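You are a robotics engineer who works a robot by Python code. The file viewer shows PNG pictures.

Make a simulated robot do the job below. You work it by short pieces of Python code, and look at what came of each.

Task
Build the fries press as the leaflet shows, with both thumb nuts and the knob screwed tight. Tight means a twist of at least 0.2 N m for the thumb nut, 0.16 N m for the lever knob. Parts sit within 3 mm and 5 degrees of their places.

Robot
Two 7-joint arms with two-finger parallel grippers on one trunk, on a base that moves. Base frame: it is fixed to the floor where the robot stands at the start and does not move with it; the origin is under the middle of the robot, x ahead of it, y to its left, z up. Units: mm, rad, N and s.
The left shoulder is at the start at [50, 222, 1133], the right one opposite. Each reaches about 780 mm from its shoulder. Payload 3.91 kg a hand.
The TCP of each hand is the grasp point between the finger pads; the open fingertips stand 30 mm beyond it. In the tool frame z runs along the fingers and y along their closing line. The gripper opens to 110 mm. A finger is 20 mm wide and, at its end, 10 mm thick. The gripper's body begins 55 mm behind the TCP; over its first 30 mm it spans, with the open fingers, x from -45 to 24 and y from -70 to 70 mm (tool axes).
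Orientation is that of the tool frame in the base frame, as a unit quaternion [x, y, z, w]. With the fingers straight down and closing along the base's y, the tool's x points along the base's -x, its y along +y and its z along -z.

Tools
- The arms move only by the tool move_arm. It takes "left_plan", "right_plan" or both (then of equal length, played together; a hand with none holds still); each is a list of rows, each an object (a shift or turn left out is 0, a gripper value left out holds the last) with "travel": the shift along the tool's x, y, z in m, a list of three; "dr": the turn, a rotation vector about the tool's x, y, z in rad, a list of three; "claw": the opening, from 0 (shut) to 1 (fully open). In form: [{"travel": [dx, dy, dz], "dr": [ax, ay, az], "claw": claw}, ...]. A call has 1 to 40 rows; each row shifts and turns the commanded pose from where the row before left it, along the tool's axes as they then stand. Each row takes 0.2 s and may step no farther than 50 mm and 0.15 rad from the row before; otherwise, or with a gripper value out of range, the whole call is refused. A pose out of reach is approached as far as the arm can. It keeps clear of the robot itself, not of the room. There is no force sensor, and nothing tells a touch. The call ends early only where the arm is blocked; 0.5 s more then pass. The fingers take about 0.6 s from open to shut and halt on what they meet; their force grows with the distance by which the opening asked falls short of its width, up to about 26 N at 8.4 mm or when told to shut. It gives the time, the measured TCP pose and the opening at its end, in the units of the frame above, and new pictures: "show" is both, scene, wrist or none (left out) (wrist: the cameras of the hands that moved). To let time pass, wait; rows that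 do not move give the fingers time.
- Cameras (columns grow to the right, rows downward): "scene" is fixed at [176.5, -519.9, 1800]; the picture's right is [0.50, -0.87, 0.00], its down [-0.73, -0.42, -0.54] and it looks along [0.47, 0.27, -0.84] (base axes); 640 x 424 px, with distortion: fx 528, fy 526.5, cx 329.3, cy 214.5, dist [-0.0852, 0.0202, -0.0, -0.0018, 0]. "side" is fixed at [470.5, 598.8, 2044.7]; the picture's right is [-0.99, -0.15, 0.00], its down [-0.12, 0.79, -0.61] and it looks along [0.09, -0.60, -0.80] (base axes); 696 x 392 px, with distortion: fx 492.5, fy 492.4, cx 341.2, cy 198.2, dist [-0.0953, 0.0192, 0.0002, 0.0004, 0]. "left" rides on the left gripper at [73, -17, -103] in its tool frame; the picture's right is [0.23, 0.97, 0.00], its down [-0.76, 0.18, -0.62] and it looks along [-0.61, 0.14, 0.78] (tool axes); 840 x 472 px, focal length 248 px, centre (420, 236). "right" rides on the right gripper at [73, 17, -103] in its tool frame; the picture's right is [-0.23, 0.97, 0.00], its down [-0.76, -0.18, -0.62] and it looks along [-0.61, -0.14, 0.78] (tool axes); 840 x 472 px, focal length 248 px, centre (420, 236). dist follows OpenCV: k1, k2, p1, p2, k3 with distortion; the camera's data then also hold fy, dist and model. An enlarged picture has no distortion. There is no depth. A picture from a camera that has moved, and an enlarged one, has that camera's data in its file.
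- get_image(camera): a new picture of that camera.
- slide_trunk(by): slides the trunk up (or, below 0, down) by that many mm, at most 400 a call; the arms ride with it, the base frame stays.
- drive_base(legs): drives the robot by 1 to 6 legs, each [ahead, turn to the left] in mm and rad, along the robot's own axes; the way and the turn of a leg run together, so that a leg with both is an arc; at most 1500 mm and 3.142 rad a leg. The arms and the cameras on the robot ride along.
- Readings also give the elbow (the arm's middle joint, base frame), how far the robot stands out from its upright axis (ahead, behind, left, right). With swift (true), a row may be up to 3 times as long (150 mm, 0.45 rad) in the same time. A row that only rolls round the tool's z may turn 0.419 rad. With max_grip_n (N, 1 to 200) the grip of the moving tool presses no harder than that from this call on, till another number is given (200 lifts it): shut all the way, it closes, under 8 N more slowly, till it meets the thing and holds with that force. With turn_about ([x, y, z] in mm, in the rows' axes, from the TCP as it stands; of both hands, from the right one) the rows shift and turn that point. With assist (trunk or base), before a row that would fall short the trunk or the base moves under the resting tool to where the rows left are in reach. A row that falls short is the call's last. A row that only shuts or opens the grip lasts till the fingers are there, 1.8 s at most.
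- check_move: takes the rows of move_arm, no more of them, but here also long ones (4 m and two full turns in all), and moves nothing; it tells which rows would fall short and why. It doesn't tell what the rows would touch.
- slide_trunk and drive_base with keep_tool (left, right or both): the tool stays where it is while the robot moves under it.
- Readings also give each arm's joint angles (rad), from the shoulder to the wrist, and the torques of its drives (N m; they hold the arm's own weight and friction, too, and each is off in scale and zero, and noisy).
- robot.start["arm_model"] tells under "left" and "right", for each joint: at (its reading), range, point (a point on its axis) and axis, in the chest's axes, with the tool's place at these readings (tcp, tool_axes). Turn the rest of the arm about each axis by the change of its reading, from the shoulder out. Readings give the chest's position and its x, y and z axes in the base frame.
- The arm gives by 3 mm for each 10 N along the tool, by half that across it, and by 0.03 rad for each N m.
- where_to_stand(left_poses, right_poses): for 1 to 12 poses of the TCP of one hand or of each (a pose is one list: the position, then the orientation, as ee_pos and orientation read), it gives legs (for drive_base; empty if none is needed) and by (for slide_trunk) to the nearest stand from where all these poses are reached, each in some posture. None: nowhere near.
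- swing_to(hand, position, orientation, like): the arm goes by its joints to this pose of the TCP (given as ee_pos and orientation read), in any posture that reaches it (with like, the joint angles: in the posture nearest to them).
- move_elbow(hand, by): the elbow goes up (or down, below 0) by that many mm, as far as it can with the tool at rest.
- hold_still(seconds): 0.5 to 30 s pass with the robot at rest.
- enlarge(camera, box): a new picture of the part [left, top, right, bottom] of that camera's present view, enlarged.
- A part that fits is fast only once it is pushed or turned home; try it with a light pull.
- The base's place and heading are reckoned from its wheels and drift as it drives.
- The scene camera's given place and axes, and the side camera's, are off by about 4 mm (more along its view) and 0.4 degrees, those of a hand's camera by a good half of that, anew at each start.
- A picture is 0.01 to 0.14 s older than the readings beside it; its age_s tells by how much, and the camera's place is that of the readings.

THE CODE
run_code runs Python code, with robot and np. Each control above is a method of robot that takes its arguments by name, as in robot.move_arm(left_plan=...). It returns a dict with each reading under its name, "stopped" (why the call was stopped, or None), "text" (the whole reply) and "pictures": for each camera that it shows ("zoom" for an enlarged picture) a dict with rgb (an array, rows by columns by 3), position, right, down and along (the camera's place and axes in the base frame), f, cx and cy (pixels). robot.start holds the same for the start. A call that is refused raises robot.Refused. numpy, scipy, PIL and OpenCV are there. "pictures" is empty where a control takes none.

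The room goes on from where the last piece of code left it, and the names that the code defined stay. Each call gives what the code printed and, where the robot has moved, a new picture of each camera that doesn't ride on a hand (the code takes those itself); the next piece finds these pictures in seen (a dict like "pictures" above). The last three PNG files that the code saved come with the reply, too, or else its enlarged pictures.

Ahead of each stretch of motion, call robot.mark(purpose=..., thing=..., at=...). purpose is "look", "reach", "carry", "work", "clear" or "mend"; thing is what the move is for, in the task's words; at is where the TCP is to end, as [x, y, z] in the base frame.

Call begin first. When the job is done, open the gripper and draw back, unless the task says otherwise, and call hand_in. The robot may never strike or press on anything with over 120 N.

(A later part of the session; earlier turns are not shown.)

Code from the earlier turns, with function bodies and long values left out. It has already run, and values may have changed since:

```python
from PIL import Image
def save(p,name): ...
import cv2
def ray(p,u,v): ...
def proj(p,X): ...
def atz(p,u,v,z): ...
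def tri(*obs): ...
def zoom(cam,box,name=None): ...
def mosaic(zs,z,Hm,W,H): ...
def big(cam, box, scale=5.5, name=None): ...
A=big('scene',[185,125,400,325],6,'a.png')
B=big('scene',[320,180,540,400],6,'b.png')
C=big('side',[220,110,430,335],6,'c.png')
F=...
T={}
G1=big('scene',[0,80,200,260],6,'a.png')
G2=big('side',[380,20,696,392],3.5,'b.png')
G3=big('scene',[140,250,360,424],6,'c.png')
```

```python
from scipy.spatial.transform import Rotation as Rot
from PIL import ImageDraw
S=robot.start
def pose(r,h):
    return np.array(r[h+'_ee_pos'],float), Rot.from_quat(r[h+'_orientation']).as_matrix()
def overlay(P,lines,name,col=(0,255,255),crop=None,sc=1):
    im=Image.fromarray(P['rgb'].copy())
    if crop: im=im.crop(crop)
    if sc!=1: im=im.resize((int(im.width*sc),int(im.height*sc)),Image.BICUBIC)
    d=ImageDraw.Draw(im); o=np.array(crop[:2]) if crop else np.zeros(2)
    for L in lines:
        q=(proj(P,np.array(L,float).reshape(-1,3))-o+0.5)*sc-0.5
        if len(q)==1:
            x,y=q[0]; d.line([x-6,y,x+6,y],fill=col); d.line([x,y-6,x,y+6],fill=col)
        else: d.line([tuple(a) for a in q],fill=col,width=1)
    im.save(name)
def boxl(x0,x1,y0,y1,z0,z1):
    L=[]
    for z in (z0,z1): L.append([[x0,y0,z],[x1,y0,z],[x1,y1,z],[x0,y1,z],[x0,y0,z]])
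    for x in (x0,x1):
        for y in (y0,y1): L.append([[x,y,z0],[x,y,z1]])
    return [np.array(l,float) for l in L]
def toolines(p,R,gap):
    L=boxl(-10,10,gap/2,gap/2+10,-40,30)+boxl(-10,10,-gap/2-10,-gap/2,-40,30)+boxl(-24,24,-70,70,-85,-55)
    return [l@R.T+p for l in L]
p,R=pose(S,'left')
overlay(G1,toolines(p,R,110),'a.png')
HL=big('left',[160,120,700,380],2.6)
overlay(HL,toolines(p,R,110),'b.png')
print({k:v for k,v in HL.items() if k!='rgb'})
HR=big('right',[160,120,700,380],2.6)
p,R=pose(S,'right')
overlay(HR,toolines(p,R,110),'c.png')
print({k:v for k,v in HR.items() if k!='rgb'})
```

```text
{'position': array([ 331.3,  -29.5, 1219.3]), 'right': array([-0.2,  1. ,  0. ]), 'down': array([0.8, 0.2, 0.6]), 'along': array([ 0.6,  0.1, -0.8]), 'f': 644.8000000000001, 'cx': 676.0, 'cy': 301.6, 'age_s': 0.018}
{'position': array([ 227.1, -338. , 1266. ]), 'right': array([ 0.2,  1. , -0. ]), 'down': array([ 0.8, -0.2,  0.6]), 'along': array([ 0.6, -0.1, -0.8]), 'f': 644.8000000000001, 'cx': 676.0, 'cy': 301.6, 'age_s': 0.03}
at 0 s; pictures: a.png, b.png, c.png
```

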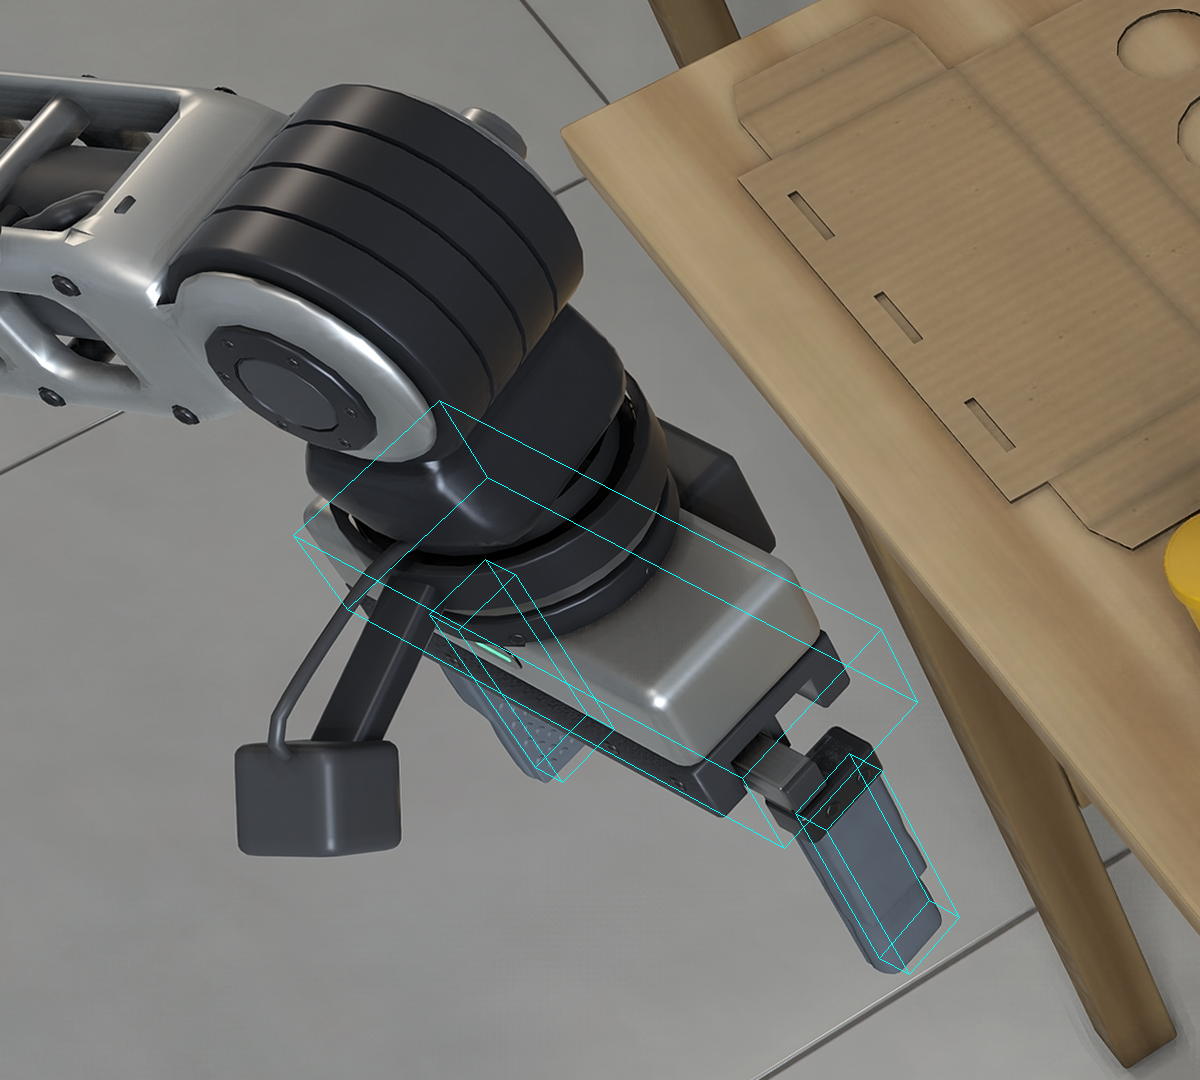

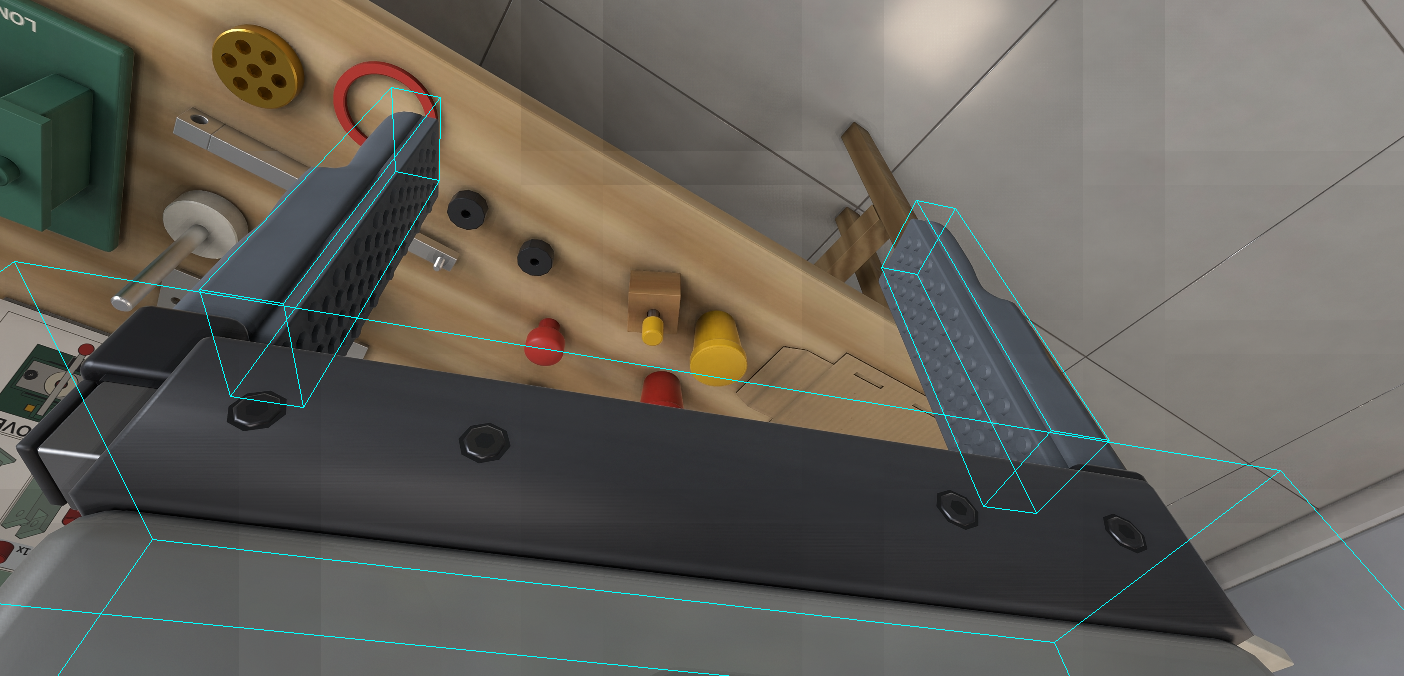

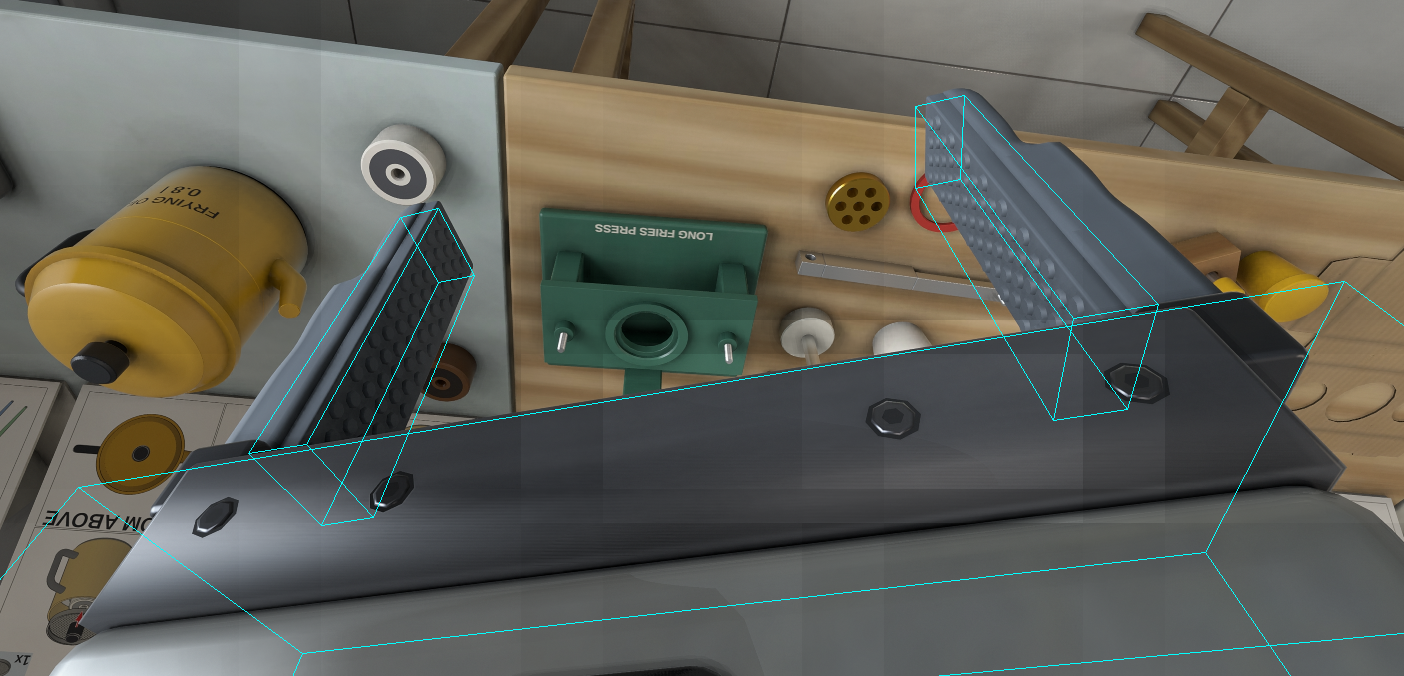

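```python
O0=np.array([565.5,-442.5,0]); th0=np.radians(-18.0)
U0=np.array([np.cos(th0),np.sin(th0),0]); V0=np.array([-np.sin(th0),np.cos(th0),0])
def uv(X): X=np.array(X)-O0; return np.array([X@U0,X@V0,X[2]])
def W(u,v,z): return O0+u*U0+v*V0+np.array([0,0,z])
print('leg',[uv(atz(C,*q,0)) for q in [(955,1067),(998,1088),(1020,1055),(1040,963),(1062,973),(1083,940)]])
print('edge',[uv(atz(C,*q,798)) for q in [(640,1340),(1040,650)]],[uv(atz(A,*q,798)) for q in [(0,545),(265,870)]],uv(atz(G1,562,128,798)))
print('left leg',[uv(atz(G1,*q,0)) for q in [(1125,1068),(1176,1037),(1098,1035)]])
for k in T: print(k,uv(T[k]))
for z_ in (100,200,300): print(z_,[atz(G2,*q,z_) for q in [(345,1025),(395,990),(480,945),(265,1275),(400,1250)]])
print(robot.where_to_stand(right_poses=[[821,-597,830,0,1,0,0],[565,-442,1050,0,1,0,0],[760,-291,880,0,1,0,0]],left_poses=[[804,94,830,0,1,0,0],[565,-442,1020,0,1,0,0]])['text'])
X=big('scene',[0,330,200,424],4,'a.png')
X2=big('side',[380,250,696,392],4,'b.png')
```

```text
leg [array([-104.6,  -47.2,    0. ]), array([-141. ,  -45.7,    0. ]), array([-145.1,  -78.7,    0. ]), array([-127.9, -159.1,    0. ]), array([-146.7, -158.6,    0. ]), array([-150.2, -193.1,    0. ])]
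edge [array([-154.3,  528.9,  798. ]), array([-168.2,  110. ,  798. ])] [array([-156.9,  499.5,  798. ]), array([-164. ,  322.6,  798. ])] [-134.4  959.   798. ]
left leg [array([-107.3,  883.2,    0. ]), array([-70.2, 880.1,   0. ]), array([-106.7,  915.1,    0. ])]
nut1 [-62.2 372.  816.1]
nut2 [-75.5 312.9 815.9]
die [-103.   163.7  810.9]
plungtop [ 38.4 151.4 902.3]
bh1 [141.2 271.5 802.1]
bh2 [136.1 137.4 800.9]
studL [  0.2  67.4 892.6]
studR [  0.2 -66.7 892.4]
lid [291.5 -68.3 817.2]
barreltop [138.5 204.2 871.5]
cap [ 61.2 583.6 814.6]
pintop [-73.5 469.2 858.4]
knob [  5.7 411.6 832.4]
redcup [ 17.1 529.4 849.8]
yelcup [-67.7 532.9 849.3]
levstud [-28.2 310.7 828.2]
lev_e1 [-36.3 126.7 815.1]
lev_e2 [-48.4 127.5 815.6]
lev_f1 [-33.7 320.  817.3]
lev_f2 [-21.2 319.9 815.7]
deckFL [-42.   84.7 865. ]
deckBL [ 41.5  85.6 864. ]
deckFR [-42.1 -86.3 862.7]
deckBR [ 41.5 -86.6 863.1]
baseFL [-74.5  92.9 810. ]
baseBL [ 99.1  93.1 808.4]
baseFR [-73.6 -94.  807.5]
seat [  0.   -0.  870.2]
colFL [  60.    15.7 1014.9]
colBL [  93.1   15.6 1014.5]
colFR [  61.5  -15.7 1012.1]
colBR [  94.4  -15.6 1011.8]
trayh1 [ 70.9 446.8 818.5]
trayh2 [ 73.1 421.  816.6]
trayh3 [ 99.3 422.8 816.2]
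trayh4 [ 96.7 448.8 817.3]
trayBL [182.7 495.3 816.6]
trayBR [190.  387.8 816.9]
trayFR [105.1 382.9 817.9]
trayFL [ 98.9 488.9 817.3]
leafL [214.3 434.5 802.1]
leafR [205.9  14.5 800.5]
blk1 [-100.7  477.1  830.9]
blk2 [-82.1 443.3 827.9]
blk3 [-46.6 460.7 828. ]
fries [ 47.8 245.6 880.9]
100 [array([  26.1, -349.3,  100. ]), array([ -35.1, -404.5,  100. ]), array([-141.8, -481.5,  100. ]), array([119.1, -38.4, 100. ]), array([-29. , -87.8, 100. ])]
200 [array([  49. , -300.5,  200. ]), array([  -9.1, -352.9,  200. ]), array([-110.3, -425.9,  200. ]), array([137.2,  -5.6, 200. ]), array([ -3.3, -52.5, 200. ])]
300 [array([  71.8, -251.8,  300. ]), array([  16.9, -301.3,  300. ]), array([ -78.8, -370.4,  300. ]), array([155.3,  27.2, 300. ]), array([ 22.4, -17.2, 300. ])]
legs: None
by: None
at 0 s; pictures: scene, side, a.png, b.png
```

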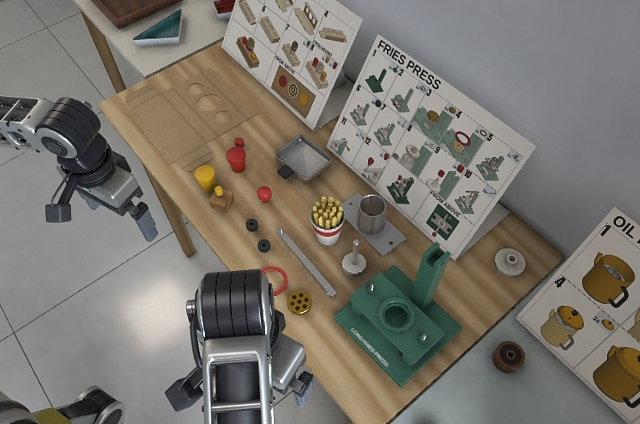

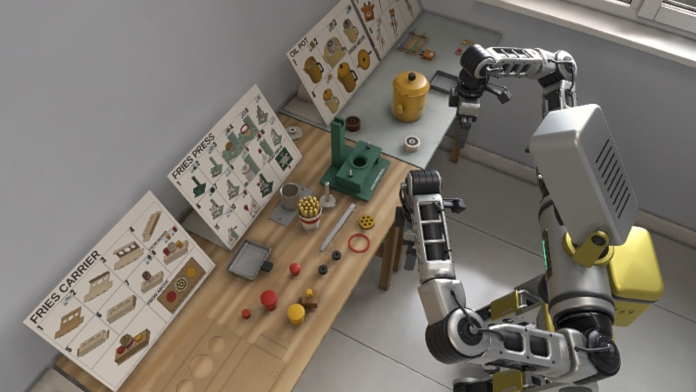

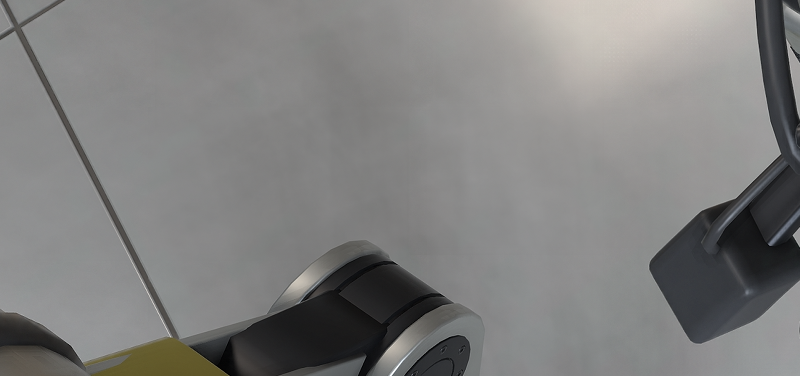

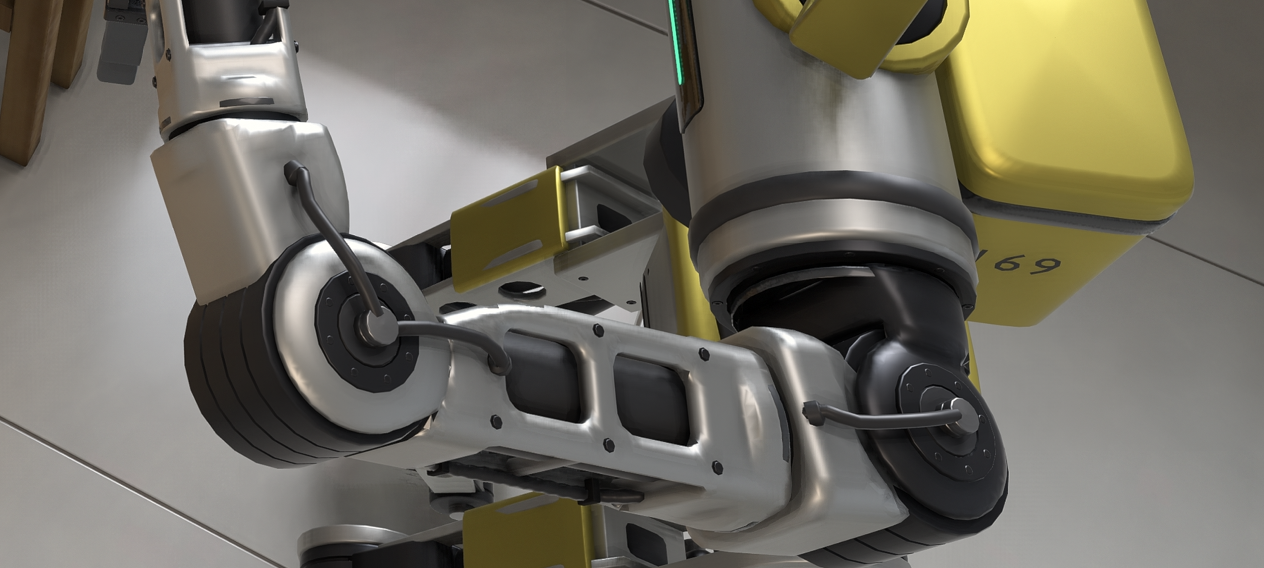

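```python
print(tri((X,180,338),(X2,452,290)))
print(tri((X,362,242),(X2,372,300)), tri((X,445,304),(X2,365,240)))
AM=S['arm_model']
def rotm(a,t):
    a=np.array(a,float);a/=np.linalg.norm(a)
    K=np.array([[0,-a[2],a[1]],[a[2],0,-a[0]],[-a[1],a[0],0]]); return np.eye(3)+np.sin(t)*K+(1-np.cos(t))*K@K
def fk(h,q,full=False):
    m=AM[h]; R=np.eye(3); t=np.zeros(3); pts=[];axs=[]
    for i in range(7):
        P=np.array(m['point'][i]); a=np.array(m['axis'][i]); 
        pts.append(R@P+t); axs.append(R@a)
        Ri=rotm(a,q[i]-m['at'][i]); t=R@(P-Ri@P)+t; R=R@Ri
    p=R@np.array(m['tcp'])+t; Rt=R@np.array(m['tool_axes']).T
    return (p,Rt,np.array(pts),np.array(axs)) if full else (p,Rt)
def ik(h,p,R,q0,it=60,marg=0.03):
    q=np.array(q0,float); rg=np.array(AM[h]['range'])
    for k in range(it):
        pp,RR,pts,axs=fk(h,q,True)
        e=np.r_[(p-pp)/300,Rot.from_matrix(R@RR.T).as_rotvec()]
        if np.linalg.norm(e)<3e-4: break
        J=np.vstack([np.cross(axs,pp-pts).T/300,axs.T])
        w=np.ones(7)
        for _ in range(3):
            Jw=J*w
            dq=w*(Jw.T@np.linalg.solve(Jw@Jw.T+1e-3*np.eye(6),e))
            dq*=min(1,0.3/np.abs(dq).max())
            bad=((q+dq)<rg[:,0]+marg)&(dq<0)|((q+dq)>rg[:,1]-marg)&(dq>0)
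            if not (bad&(w>0)).any(): break
            w[bad]=0
        q=np.clip(q+dq,rg[:,0]+marg,rg[:,1]-marg)
    pp,RR=fk(h,q)
    return q,np.linalg.norm(p-pp),np.linalg.norm(Rot.from_matrix(R@RR.T).as_rotvec())
for h in ('left','right'):
    print(fk(h,S[h+'_joint angles'],True)[2], fk(h,np.zeros(7),True)[2:])
print(robot.where_to_stand(right_poses=[[565,-442,1050,0,1,0,0],[760,-291,880,0,1,0,0]],left_poses=[[804,94,830,0,1,0,0],[565,-442,1020,0,1,0,0]])['text'])
print(robot.where_to_stand(right_poses=[[821,-597,830,0,1,0,0]])['text'])
```

```text
(array([127.9,  20.9, 809.6]), array([22.9, 22.9]))
(array([184.7,  10.8, 757.5]), array([7.5, 7.5])) (array([184.6, -38.8, 745.4]), array([9.3, 9.3]))
[[ 50.  157.8   0. ]
 [ 50.  222.2   0. ]
 [131.7 238.9  31.9]
 [325.  258.3 109.7]
 [362.4 175.3 134.3]
 [403.3 -12.5 172.2]
 [403.4 -12.4 117.2]] (array([[  50. ,  157.8,    0. ],
       [  50. ,  222.2,    0. ],
       [  50. ,  222.3,  -89.3],
       [  70. ,  222.3, -297.6],
       [  50. ,  222.2, -389.8],
       [  50. ,  222.2, -585.6],
       [  50. ,  222.2, -640.6]]), array([[ 0., -1.,  0.],
       [ 1.,  0.,  0.],
       [-0.,  0.,  1.],
       [-0., -1.,  0.],
       [-0., -0.,  1.],
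       [ 0., -1.,  0.],
       [-0.,  0.,  1.]]))
[[  50.  -157.8    0. ]
 [  50.  -222.2    0. ]
 [  50.8 -305.4   32.4]
 [  69.8 -495.5  118.1]
 [ 148.2 -461.2  157.7]
 [ 300.7 -355.3  219.9]
 [ 300.6 -355.4  164.9]] (array([[  50. , -157.8,    0. ],
       [  50. , -222.2,    0. ],
       [  50. , -222.2,  -89.3],
       [  70. , -222.2, -297.7],
       [  50.1, -222.1, -389.8],
       [  50.1, -222. , -585.6],
       [  50. , -222.1, -640.6]]), array([[ 0., -1.,  0.],
       [-1.,  0.,  0.],
       [-0.,  0., -1.],
       [-0., -1., -0.],
       [-0.,  0., -1.],
       [-0., -1., -0.],
       [-0.,  0., -1.]]))
legs: [[0.0, -0.464], [335.4, 0.0], [0.0, -0.059]]
by: 0.0
legs: [[0.0, -0.464], [335.4, 0.0], [0.0, 0.464]]
by: -100.0
at 0 s; pictures: scene, side
```

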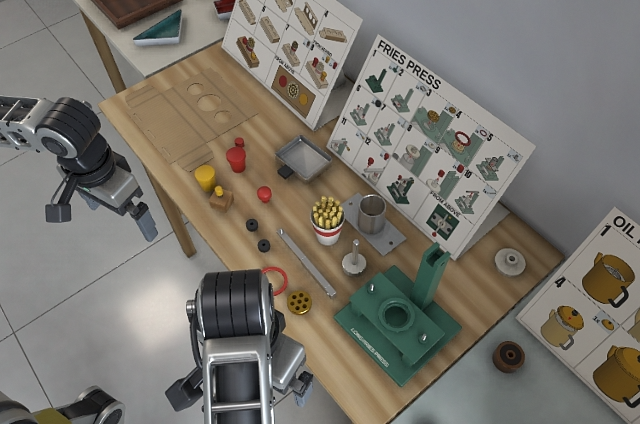

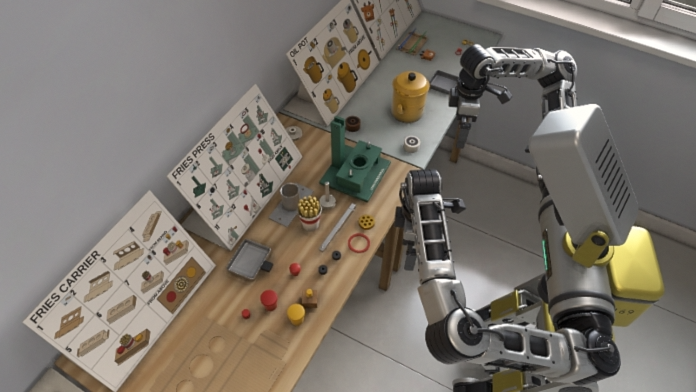

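```python
for z_ in (200,300,400,500,600,700,800):
    print(z_,[atz(X2,*q,z_) for q in [(452,213),(452,290),(465,512),(300,540),(550,160)]],'|',[atz(X,*q,z_) for q in [(180,338),(362,242),(445,304),(485,340)]])
```

```text
200 [array([  -9.6, -351.2,  200. ]), array([  -6.5, -267.7,  200. ]), array([-10.3, -50.4, 200. ]), array([139.8,  -2.6, 200. ]), array([-111.7, -426.1,  200. ])] | [array([ 61.6, 363.8, 200. ]), array([178. , 297.8, 200. ]), array([175.1, 213.7, 200. ]), array([170.5, 171.3, 200. ])]
300 [array([  16.4, -299.7,  300. ]), array([  19.3, -220.7,  300. ]), array([ 15.7, -15.2, 300. ]), array([157.7,  30. , 300. ]), array([ -80.2, -370.6,  300. ])] | [array([ 68.8, 308.6, 300. ]), array([177.9, 246.7, 300. ]), array([175.2, 167.9, 300. ]), array([170.9, 128.1, 300. ])]
400 [array([  42.4, -248.2,  400. ]), array([  45.2, -173.8,  400. ]), array([ 41.8,  20. , 400. ]), array([175.6,  62.6, 400. ]), array([ -48.6, -315. ,  400. ])] | [array([ 76. , 253.4, 400. ]), array([177.8, 195.6, 400. ]), array([175.3, 122. , 400. ]), array([171.2,  84.9, 400. ])]
500 [array([  68.5, -196.7,  500. ]), array([  71. , -126.8,  500. ]), array([ 67.9,  55.2, 500. ]), array([193.5,  95.2, 500. ]), array([ -17. , -259.5,  500. ])] | [array([ 83.1, 198.1, 500. ]), array([177.7, 144.5, 500. ]), array([175.3,  76.2, 500. ]), array([171.6,  41.7, 500. ])]
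600 [array([  94.5, -145.2,  600. ]), array([ 96.9, -79.8, 600. ]), array([ 93.9,  90.4, 600. ]), array([211.5, 127.8, 600. ]), array([  14.5, -203.9,  600. ])] | [array([ 90.3, 142.9, 600. ]), array([177.6,  93.4, 600. ]), array([175.4,  30.3, 600. ]), array([172. ,  -1.5, 600. ])]
700 [array([120.5, -93.7, 700. ]), array([122.8, -32.8, 700. ]), array([120. , 125.6, 700. ]), array([229.4, 160.4, 700. ]), array([  46.1, -148.3,  700. ])] | [array([ 97.5,  87.7, 700. ]), array([177.5,  42.3, 700. ]), array([175.5, -15.5, 700. ]), array([172.4, -44.7, 700. ])]
800 [array([146.5, -42.2, 800. ]), array([148.6,  14.1, 800. ]), array([146.1, 160.8, 800. ]), array([247.3, 193. , 800. ]), array([ 77.6, -92.8, 800. ])] | [array([104.7,  32.4, 800. ]), array([177.4,  -8.8, 800. ]), array([175.6, -61.4, 800. ]), array([172.7, -87.9, 800. ])]
at 0 s; pictures: none, as the robot has not moved
```

```python
import time
SC=big('scene',[0,250,330,424],3)
L=boxl(-290,290,-250,250,0,200)
L=[np.array([a+(b-a)*t for a,b in zip(l[:-1],l[1:]) for t in np.linspace(0,1,5)]) for l in L]
overlay(SC,L,'a.png')
overlay(G2,L,'b.png')
print(atz(G2,1044,965,1100),atz(G2,1044,965,1000))
P=robot.get_image(camera='left')['pictures']['left']
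overlay(P,[np.array([[290,y,z_] for y in np.linspace(-250,250,9)]) for z_ in (0,200)],'c.png')
```

```text
[-159.9   37.8 1100. ] [-226.7  -21.6 1000. ]
at 0 s; pictures: a.png, b.png, c.png
```

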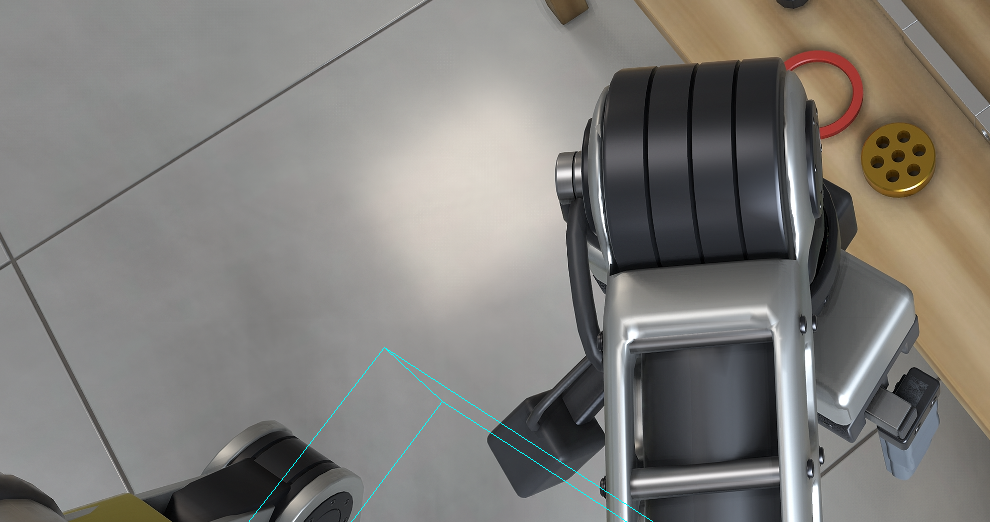

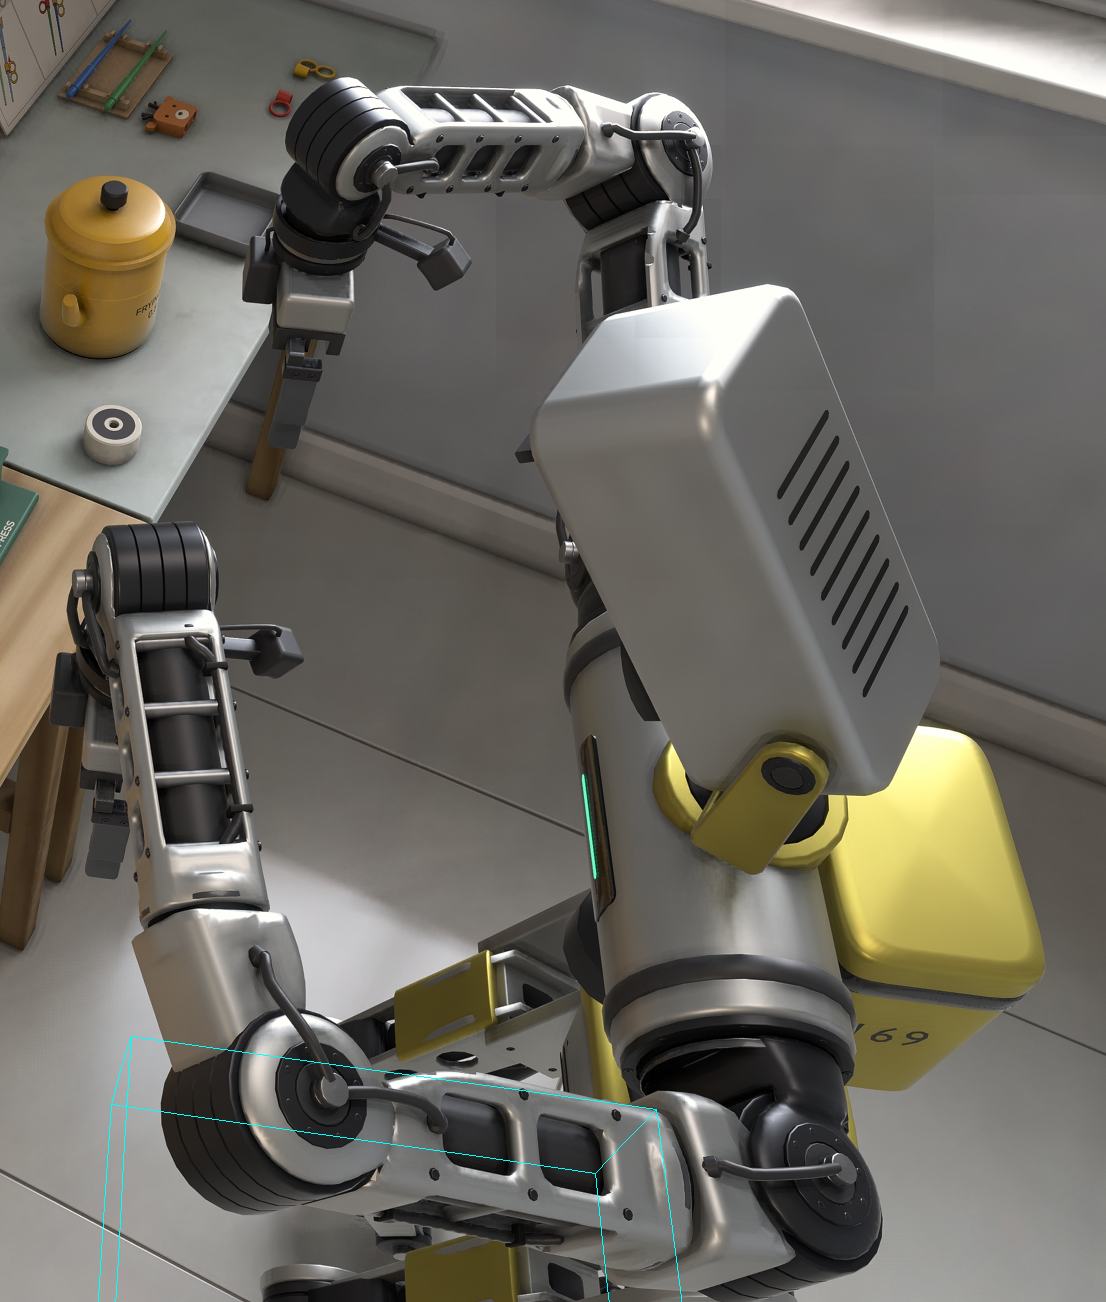

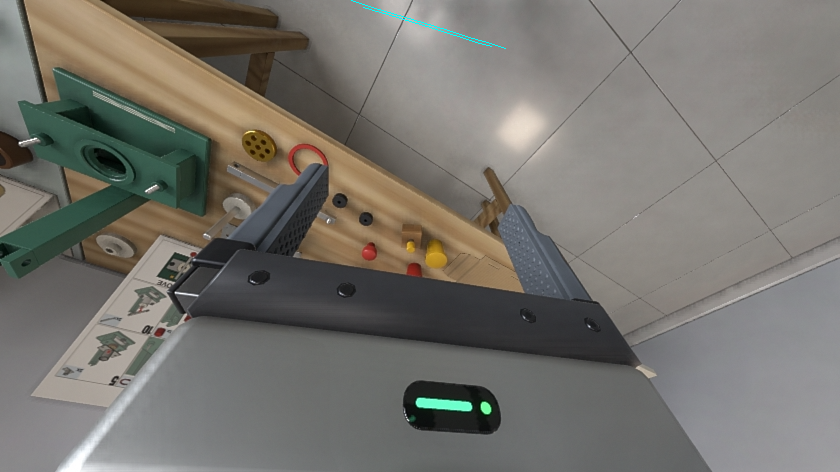

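```python
from scipy.optimize import least_squares
from scipy.ndimage import map_coordinates, gaussian_filter
def prep(P,s=1.0):
    if P.get('_s')!=s:
        P['_g']=np.stack([gaussian_filter(P['rgb'][...,c].astype(np.float32),s) for c in range(3)]); P['_s']=s
    return P['_g']
def edges(P,q,n,w,pol=0,thr=1.5):
    g=prep(P); s=np.arange(-w,w+0.01,0.25)
    pts=q[:,None,:]+s[None,:,None]*n[:,None,:]
    v=np.stack([map_coordinates(g[c],[pts[...,1],pts[...,0]],order=1,mode='nearest') for c in range(3)],-1)
    d=(v[:,4:]-v[:,:-4]); sm=s[2:-2]
    if pol==0: m=np.linalg.norm(d,axis=-1)/1.73
    elif np.ndim(pol)==0: m=pol*d.mean(-1)
    else: m=d@np.array(pol,float)/np.linalg.norm(pol)
    m=gaussian_filter(m,(0,1.5))
    k=np.argmax(m*np.exp(-0.5*(sm/(1.5*w))**2),1); ii=np.arange(len(q))
    kk=np.clip(k,1,len(sm)-2); a,b,c=m[ii,kk-1],m[ii,kk],m[ii,kk+1]
    off=np.clip(0.5*(a-c)/np.minimum(a-2*b+c,-1e-6),-1,1)
    H,Wd=g.shape[1:]
    ok=(k>0)&(k<len(sm)-1)&(b>thr)&(q[:,0]>w)&(q[:,0]<Wd-w)&(q[:,1]>w)&(q[:,1]<H-w)
    return q+(sm[kk]+0.25*off)[:,None]*n, ok, b
def circ(c,r,a=None,R=None):
    if a is None: a=np.linspace(0,2*np.pi,73)
    X=np.stack([r*np.cos(a),r*np.sin(a),0*a],-1)
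    if R is not None: X=X@R.T
    return X+np.array(c,float)
def fitc(P,c,r,arc=None,w=6,pol=0,fixr=False,N=90,R=None):
    # horizontal circle at the given height; returns centre, radius, rms (px), inlier share, pixel of the centre
    a=np.linspace(0,2*np.pi,N,endpoint=False) if arc is None else np.concatenate([np.radians(np.linspace(a0,a1,max(6,int(N*(a1-a0)/360)))) for a0,a1 in (arc if np.ndim(arc)==2 else [arc])])
    c=np.array(c,float); Rm=np.eye(3) if R is None else R; x=np.array([0,0,r],float)
    cc=lambda x: c+Rm@np.array([x[0],x[1],0])
    for ww in (w,max(3,w/2),3,2.5):
        q=proj(P,circ(cc(x),x[2],a,R)); t=proj(P,circ(cc(x),x[2],a+1e-3,R))-q
        n=np.stack([t[:,1],-t[:,0]],-1); n/=np.linalg.norm(n,axis=1)[:,None]
        n*=np.sign(((q-proj(P,cc(x)))*n).sum(1))[:,None]
        e,ok,b=edges(P,q,n,ww,pol)
        if ok.sum()<6: return None
        f=lambda y: np.r_[(((proj(P,circ(cc(y),y[2],a,R))-e)*n).sum(1))[ok],(y[2]-r)*(300 if fixr else 0)]
        s=least_squares(f,x,loss='cauchy',f_scale=0.6); x=s.x
    res=s.fun[:-1]; inl=np.abs(res)<1.0
    return dict(c=cc(x),r=x[2],rms=np.sqrt(np.mean(res[inl]**2)) if inl.any() else 9,sh=inl.sum()/len(a),px=proj(P,cc(x)),e=e[ok][inl])
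def show(o): return 'None' if o is None else f"c={np.round(o['c'],2).tolist()} r={o['r']:.2f} rms={o['rms']:.2f} sh={o['sh']:.2f}"
def two(name,Ps,pxs,z,r,**k):
    os_=[fitc(P,atz(P,*px,z),r,**k) for P,px in zip(Ps,pxs)]
    X,res=tri(*[(P,*o['px']) for P,o in zip(Ps,os_)])
    os_=[fitc(P,atz(P,*o['px'],X[2]),o['r'],**{**k,'w':3}) for P,o in zip(Ps,os_)]
    X,res=tri(*[(P,*o['px']) for P,o in zip(Ps,os_)])
    print(name,uv(X),res,[(round(o['r'],2),round(o['rms'],2),round(o['sh'],2)) for o in os_])
    CIR[name]=(X,np.mean([o['r'] for o in os_])); OBS.extend([(name,P,o['px']) for P,o in zip(Ps,os_)])
    return os_
CIR={};OBS=[]
two('nut1',(A,C),((400,592),(617,953)),816,3.2,pol=1)
two('nut2',(A,C),((472,718),(699,867)),816,3.2,pol=1)
two('die',(A,C),((685,1061),(880,665)),811,4.2,pol=1)
two('bh1',(A,C),((993,472),(358,655)),802,4.2)
two('bh2',(A,C),((1237,709),(495,476)),802,4.2)
two('barrel',(A,C),((1126,483),(418,481)),871,23.5)
two('ring',(A,C),((528,936),(833,797)),803,24,pol=(1,-1,-1))
two('seat',(B,C),((461,811),(838,303)),870,33)
two('lid',(B,C),((1166,474),(434,119)),817,5.5)
two('redcup',(A,C),((303,171),(289,1127)),850,21)
two('yelcup',(A,C),((116,284),(453,1215)),850,21)
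two('cap',(A,C),((323,93),(149,1222)),815,10)
two('plung',(A,C),((1016,828),(645,545)),814,23)
L=[circ(X,r) for X,r in CIR.values()]
overlay(A,L,'a.png');overlay(C,L,'c.png')
```

```text
nut1 [-62.2 371.9 816.3] [1.2 1.2] [(np.float64(3.38), np.float64(0.29), np.float64(1.0)), (np.float64(3.33), np.float64(0.1), np.float64(1.0))]
nut2 [-75.5 312.9 816.2] [1.3 1.3] [(np.float64(3.4), np.float64(0.29), np.float64(1.0)), (np.float64(3.34), np.float64(0.1), np.float64(1.0))]
die [-102.9  163.7  810.6] [1.3 1.3] [(np.float64(4.5), np.float64(0.06), np.float64(1.0)), (np.float64(4.37), np.float64(0.05), np.float64(1.0))]
bh1 [141.3 271.4 801.7] [0.9 0.9] [(np.float64(4.28), np.float64(0.25), np.float64(1.0)), (np.float64(4.12), np.float64(0.15), np.float64(1.0))]
bh2 [135.9 137.4 801.3] [0.8 0.8] [(np.float64(4.27), np.float64(0.19), np.float64(1.0)), (np.float64(4.14), np.float64(0.13), np.float64(1.0))]
barrel [138.6 204.5 870.8] [0.7 0.7] [(np.float64(26.12), np.float64(0.32), np.float64(0.92)), (np.float64(25.92), np.float64(0.28), np.float64(1.0))]
ring [-113.   240.2  801. ] [1.1 1.1] [(np.float64(25.08), np.float64(0.41), np.float64(0.69)), (np.float64(25.27), np.float64(0.46), np.float64(0.87))]
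seat [  0.1  -0.  869.5] [0.8 0.8] [(np.float64(34.07), np.float64(0.19), np.float64(1.0)), (np.float64(33.88), np.float64(0.11), np.float64(1.0))]
lid [291.2 -68.6 818. ] [0.3 0.3] [(np.float64(6.78), np.float64(0.06), np.float64(1.0)), (np.float64(6.6), np.float64(0.05), np.float64(1.0))]
redcup [ 17.  529.6 849.5] [1.3 1.3] [(np.float64(22.66), np.float64(0.48), np.float64(0.87)), (np.float64(22.46), np.float64(0.37), np.float64(0.91))]
yelcup [-68.2 533.  849.9] [1.4 1.4] [(np.float64(22.68), np.float64(0.45), np.float64(0.97)), (np.float64(22.4), np.float64(0.28), np.float64(0.92))]
cap [ 61.1 584.4 815.7] [1.4 1.4] [(np.float64(10.88), np.float64(0.21), np.float64(0.92)), (np.float64(10.82), np.float64(0.3), np.float64(0.98))]
plung [ 38.  151.4 815. ] [1. 1.] [(np.float64(24.97), np.float64(0.26), np.float64(0.92)), (np.float64(24.81), np.float64(0.3), np.float64(0.86))]
at 0 s; pictures: a.png, c.png
```

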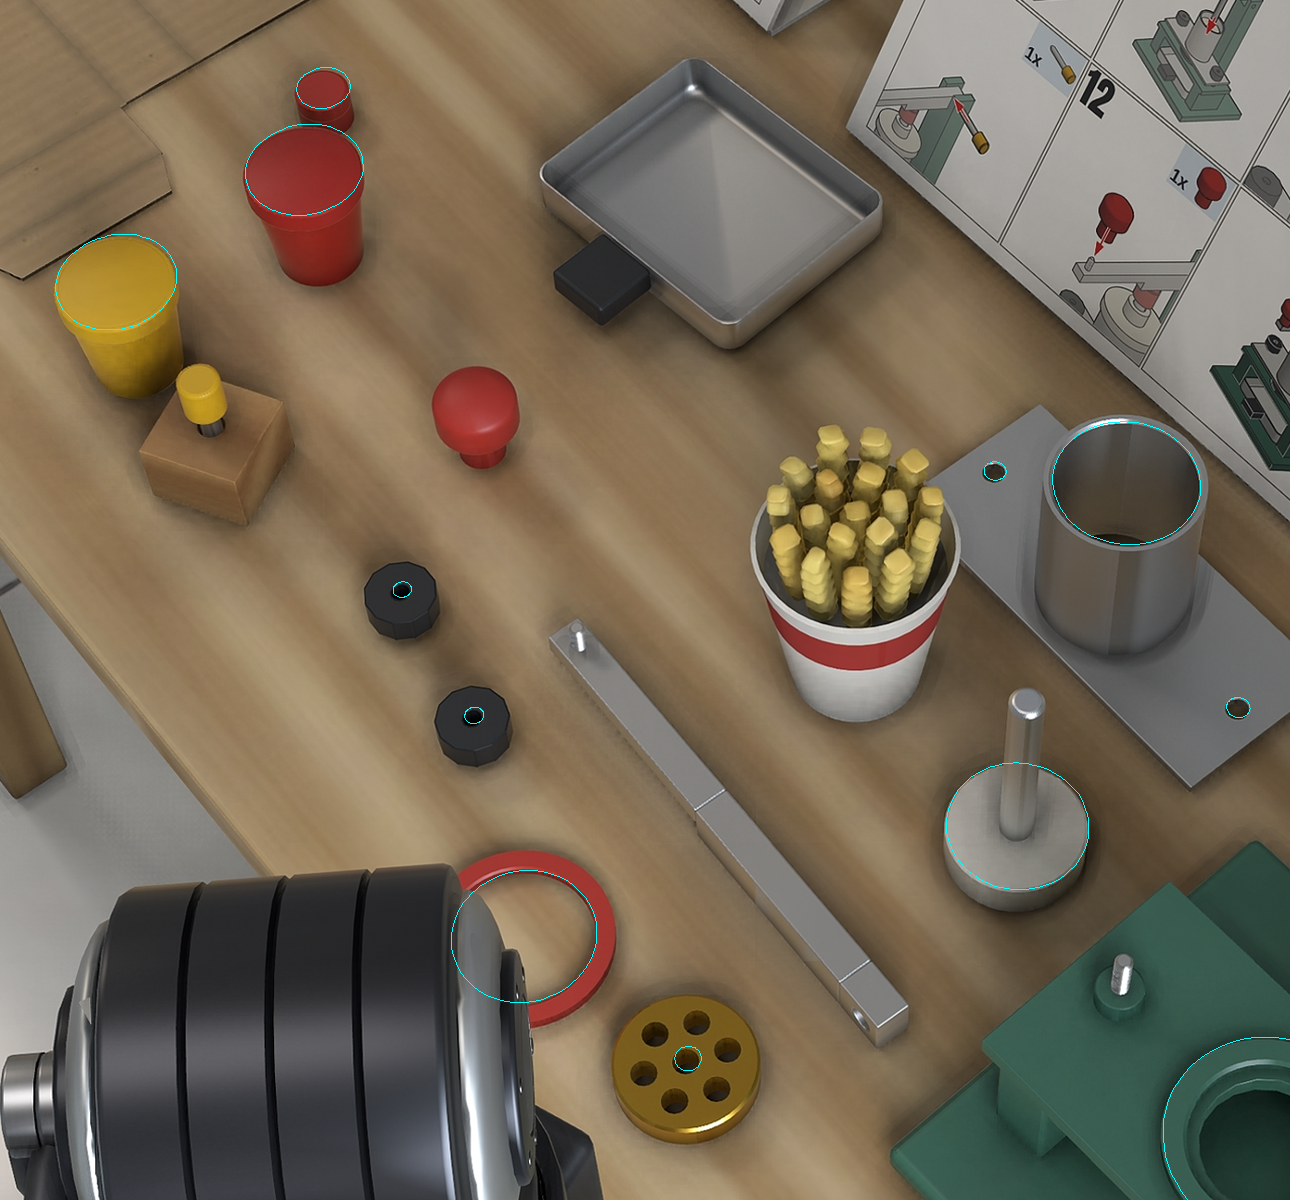

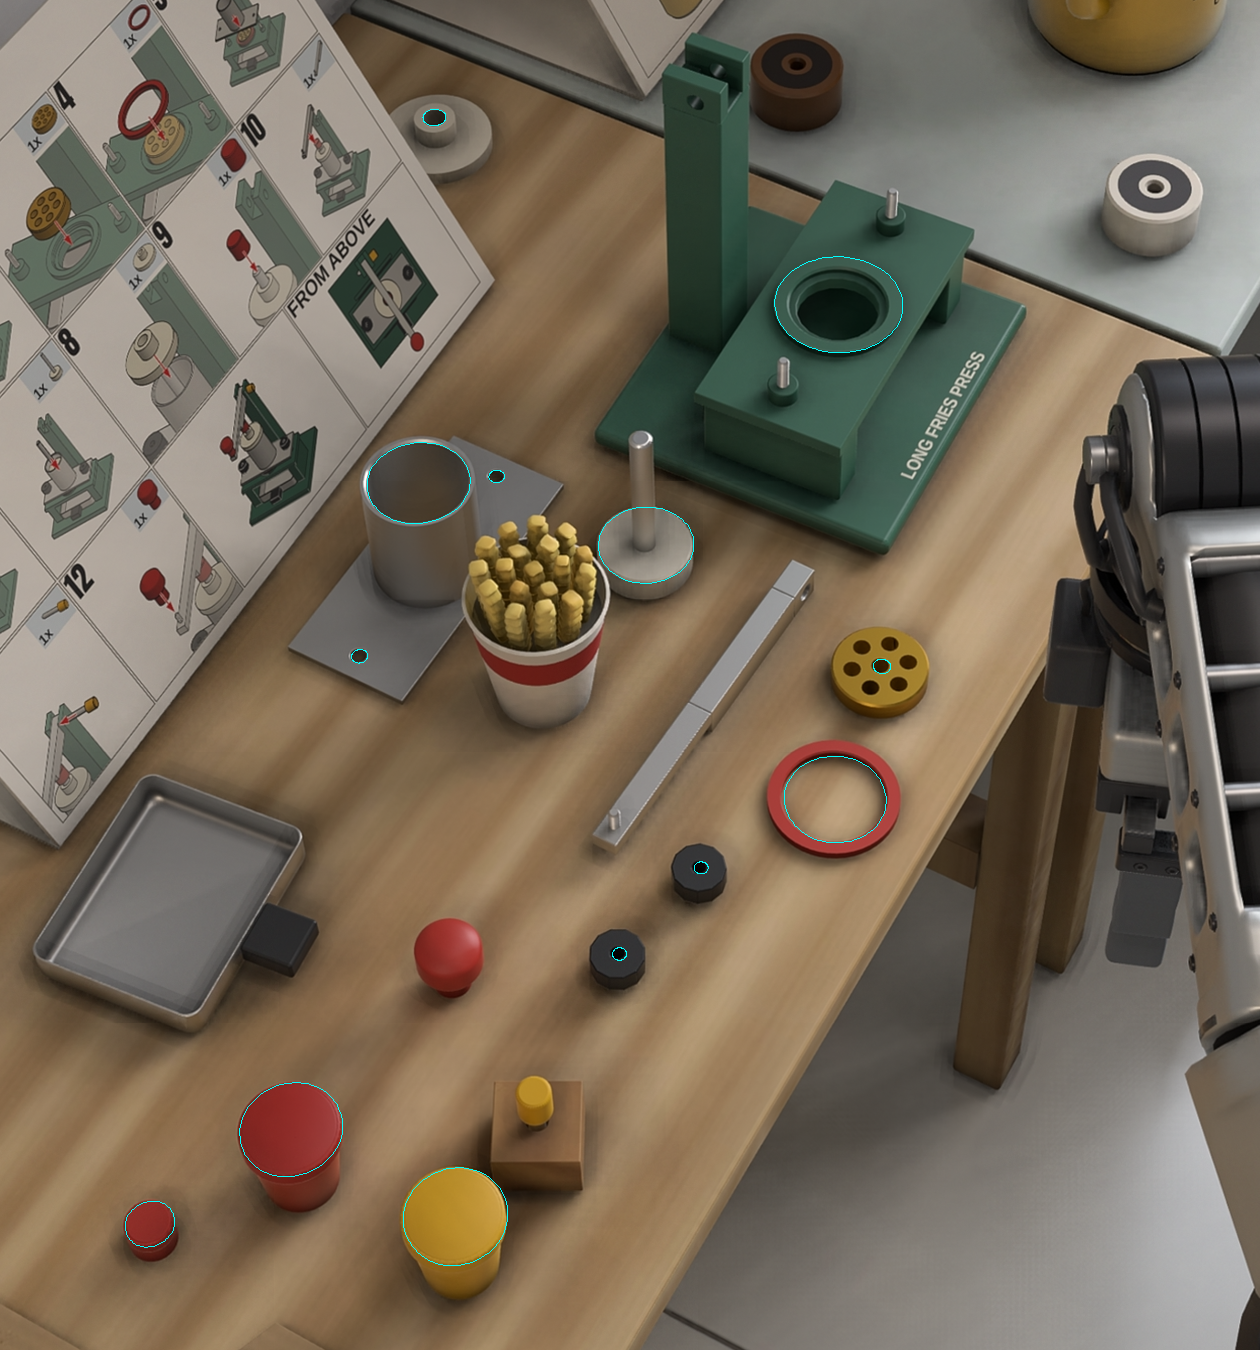

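```python
INTR={'scene':(528,526.5,329.3,214.5,[-0.0852,0.0202,0,-0.0018,0],640,424),'side':(492.5,492.4,341.2,198.2,[-0.0953,0.0192,0.0002,0.0004,0],696,392),
      'left':(248,248,420,236,[0]*5,840,472),'right':(248,248,420,236,[0]*5,840,472)}
CAL={c:np.zeros(6) for c in INTR}   # shift and turn in the camera's own axes
def orth(R):
    u_,_,v_=np.linalg.svd(R); return u_@v_
def camR(P): return orth(np.array([P['right'],P['down'],P['along']]).T)
def tag(P,cam):
    P['cam']=cam; P['R0']=camR(P); P['p0']=np.array(P['position'],float); P['Q']=np.eye(3); return P
for P_,c_ in ((A,'scene'),(B,'scene'),(C,'side'),(G1,'scene'),(G3,'scene'),(G2,'side'),(HL,'left'),(HR,'right')): tag(P_,c_)
def recal(P,d=None):
    d=CAL[P['cam']] if d is None else d
    R=P['R0']@Rot.from_rotvec(d[3:]).as_matrix()@P['Q']
    P['position']=P['p0']+P['R0']@d[:3]; P['right'],P['down'],P['along']=R.T; return P
def look(cam,X,size=(120,90),px=1000,name=None,up=(0,0,1),mag=6):
    # a virtual pinhole view from that camera, aimed at X; size in mm at X
    fx,fy,cx0,cy0,dist,W0,H0=INTR[cam]
    P0=tag(dict(robot.get_image(camera=cam)['pictures'][cam]),cam); recal(P0); Rc=camR(P0)
    a=np.array(X,float)-P0['position']; D=np.linalg.norm(a); a/=D
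    r=np.cross(a,up); r/=np.linalg.norm(r); Rv=np.array([r,np.cross(a,r),a]).T
    Q=Rc.T@Rv; f=px*D/size[0]; Wd=px; H=int(px*size[1]/size[0])
    uu,vv=np.meshgrid((np.arange(Wd)-Wd/2)/f,(np.arange(H)-H/2)/f)
    d=np.stack([uu,vv,np.ones_like(uu)],-1)@Q.T
    xn=d[...,0]/d[...,2]; yn=d[...,1]/d[...,2]
    sub=np.stack([xn[::20,::20].ravel(),yn[::20,::20].ravel()],-1); sub=np.c_[sub,np.ones(len(sub))]
    q=cv2.projectPoints(sub,np.zeros(3),np.zeros(3),np.array([[fx,0,cx0],[0,fy,cy0],[0,0,1.]]),np.array(dist,float))[0].reshape(-1,2)
    l,t=np.maximum(q.min(0)-4,0); rr,b=np.minimum(q.max(0)+4,[W0,H0])
    mag=min(mag,max(1.5,1.15*f/fx))
    w,h=W0/mag,H0/mag
    nx=max(1,int(np.ceil((rr-l-w)/(w*0.88)))+1); ny=max(1,int(np.ceil((b-t-h)/(h*0.88)))+1)
    out=np.zeros((H,Wd,3));wt=np.zeros((H,Wd))
    for x in (np.linspace(l+w/2,rr-w/2,nx) if nx>1 else [(l+rr)/2]):
        for y in (np.linspace(t+h/2,b-h/2,ny) if ny>1 else [(t+b)/2]):
            x=min(max(x,w/2),W0-w/2); y=min(max(y,h/2),H0-h/2)
            z=zoom(cam,[x-w/2,y-h/2,x+w/2,y+h/2])
            mx=(xn*z['f']+z['cx']).astype(np.float32); my=(yn*z['f']+z['cy']).astype(np.float32)
            hh,ww=z['rgb'].shape[:2]
            m=np.clip(np.minimum(np.minimum(mx-1,ww-2-mx),np.minimum(my-1,hh-2-my)),0,30)
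            out+=cv2.remap(z['rgb'],mx,my,cv2.INTER_CUBIC)*m[...,None]; wt+=m
    P=dict(P0); P.update(rgb=np.clip(out/np.maximum(wt,1e-3)[...,None],0,255).astype(np.uint8),Q=Q,f=f,cx=Wd/2,cy=H/2); recal(P)
    if name: save(P,name)
    return P
t0=time.time()
L0=tag(big('left',[10,60,470,290],5),'left'); R0_=tag(big('right',[300,150,680,280],5),'right')
pl,Rl=pose(S,'left'); pr,Rr=pose(S,'right')
FL=[look('left',pl+Rl@np.array([0,s*55,0]),(70,70),800,up=-Rl[:,2]) for s in (1,-1)]
FR=[look('right',pr+Rr@np.array([0,s*55,0]),(70,70),800,up=-Rr[:,2]) for s in (1,-1)]
BL=tag(big('left',[170,240,660,440],4),'left'); BR=tag(big('right',[170,240,690,440],4),'right')
print(time.time()-t0)
Image.fromarray(np.hstack([P['rgb'] for P in FL])).save('a.png'); Image.fromarray(np.hstack([P['rgb'] for P in FR])).save('b.png'); save(L0,'c.png')
np.set_printoptions(precision=4)
for P,(p,R) in ((HL,(pl,Rl)),(HR,(pr,Rr))): print(R.T@(P['p0']-p), R.T@P['R0'])
np.set_printoptions(precision=1)
```

```text
52.101853132247925
[  71.4357  -17.7572 -104.4   ] [[ 0.2256 -0.7627 -0.6061]
 [ 0.9742  0.1765  0.1405]
 [-0.0002 -0.6222  0.7828]]
[  73.2   17.7 -103.1] [[-0.2282 -0.7614 -0.6068]
 [ 0.9736 -0.1777 -0.1432]
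 [ 0.0012 -0.6235  0.7818]]
at 0 s; pictures: a.png, b.png
```

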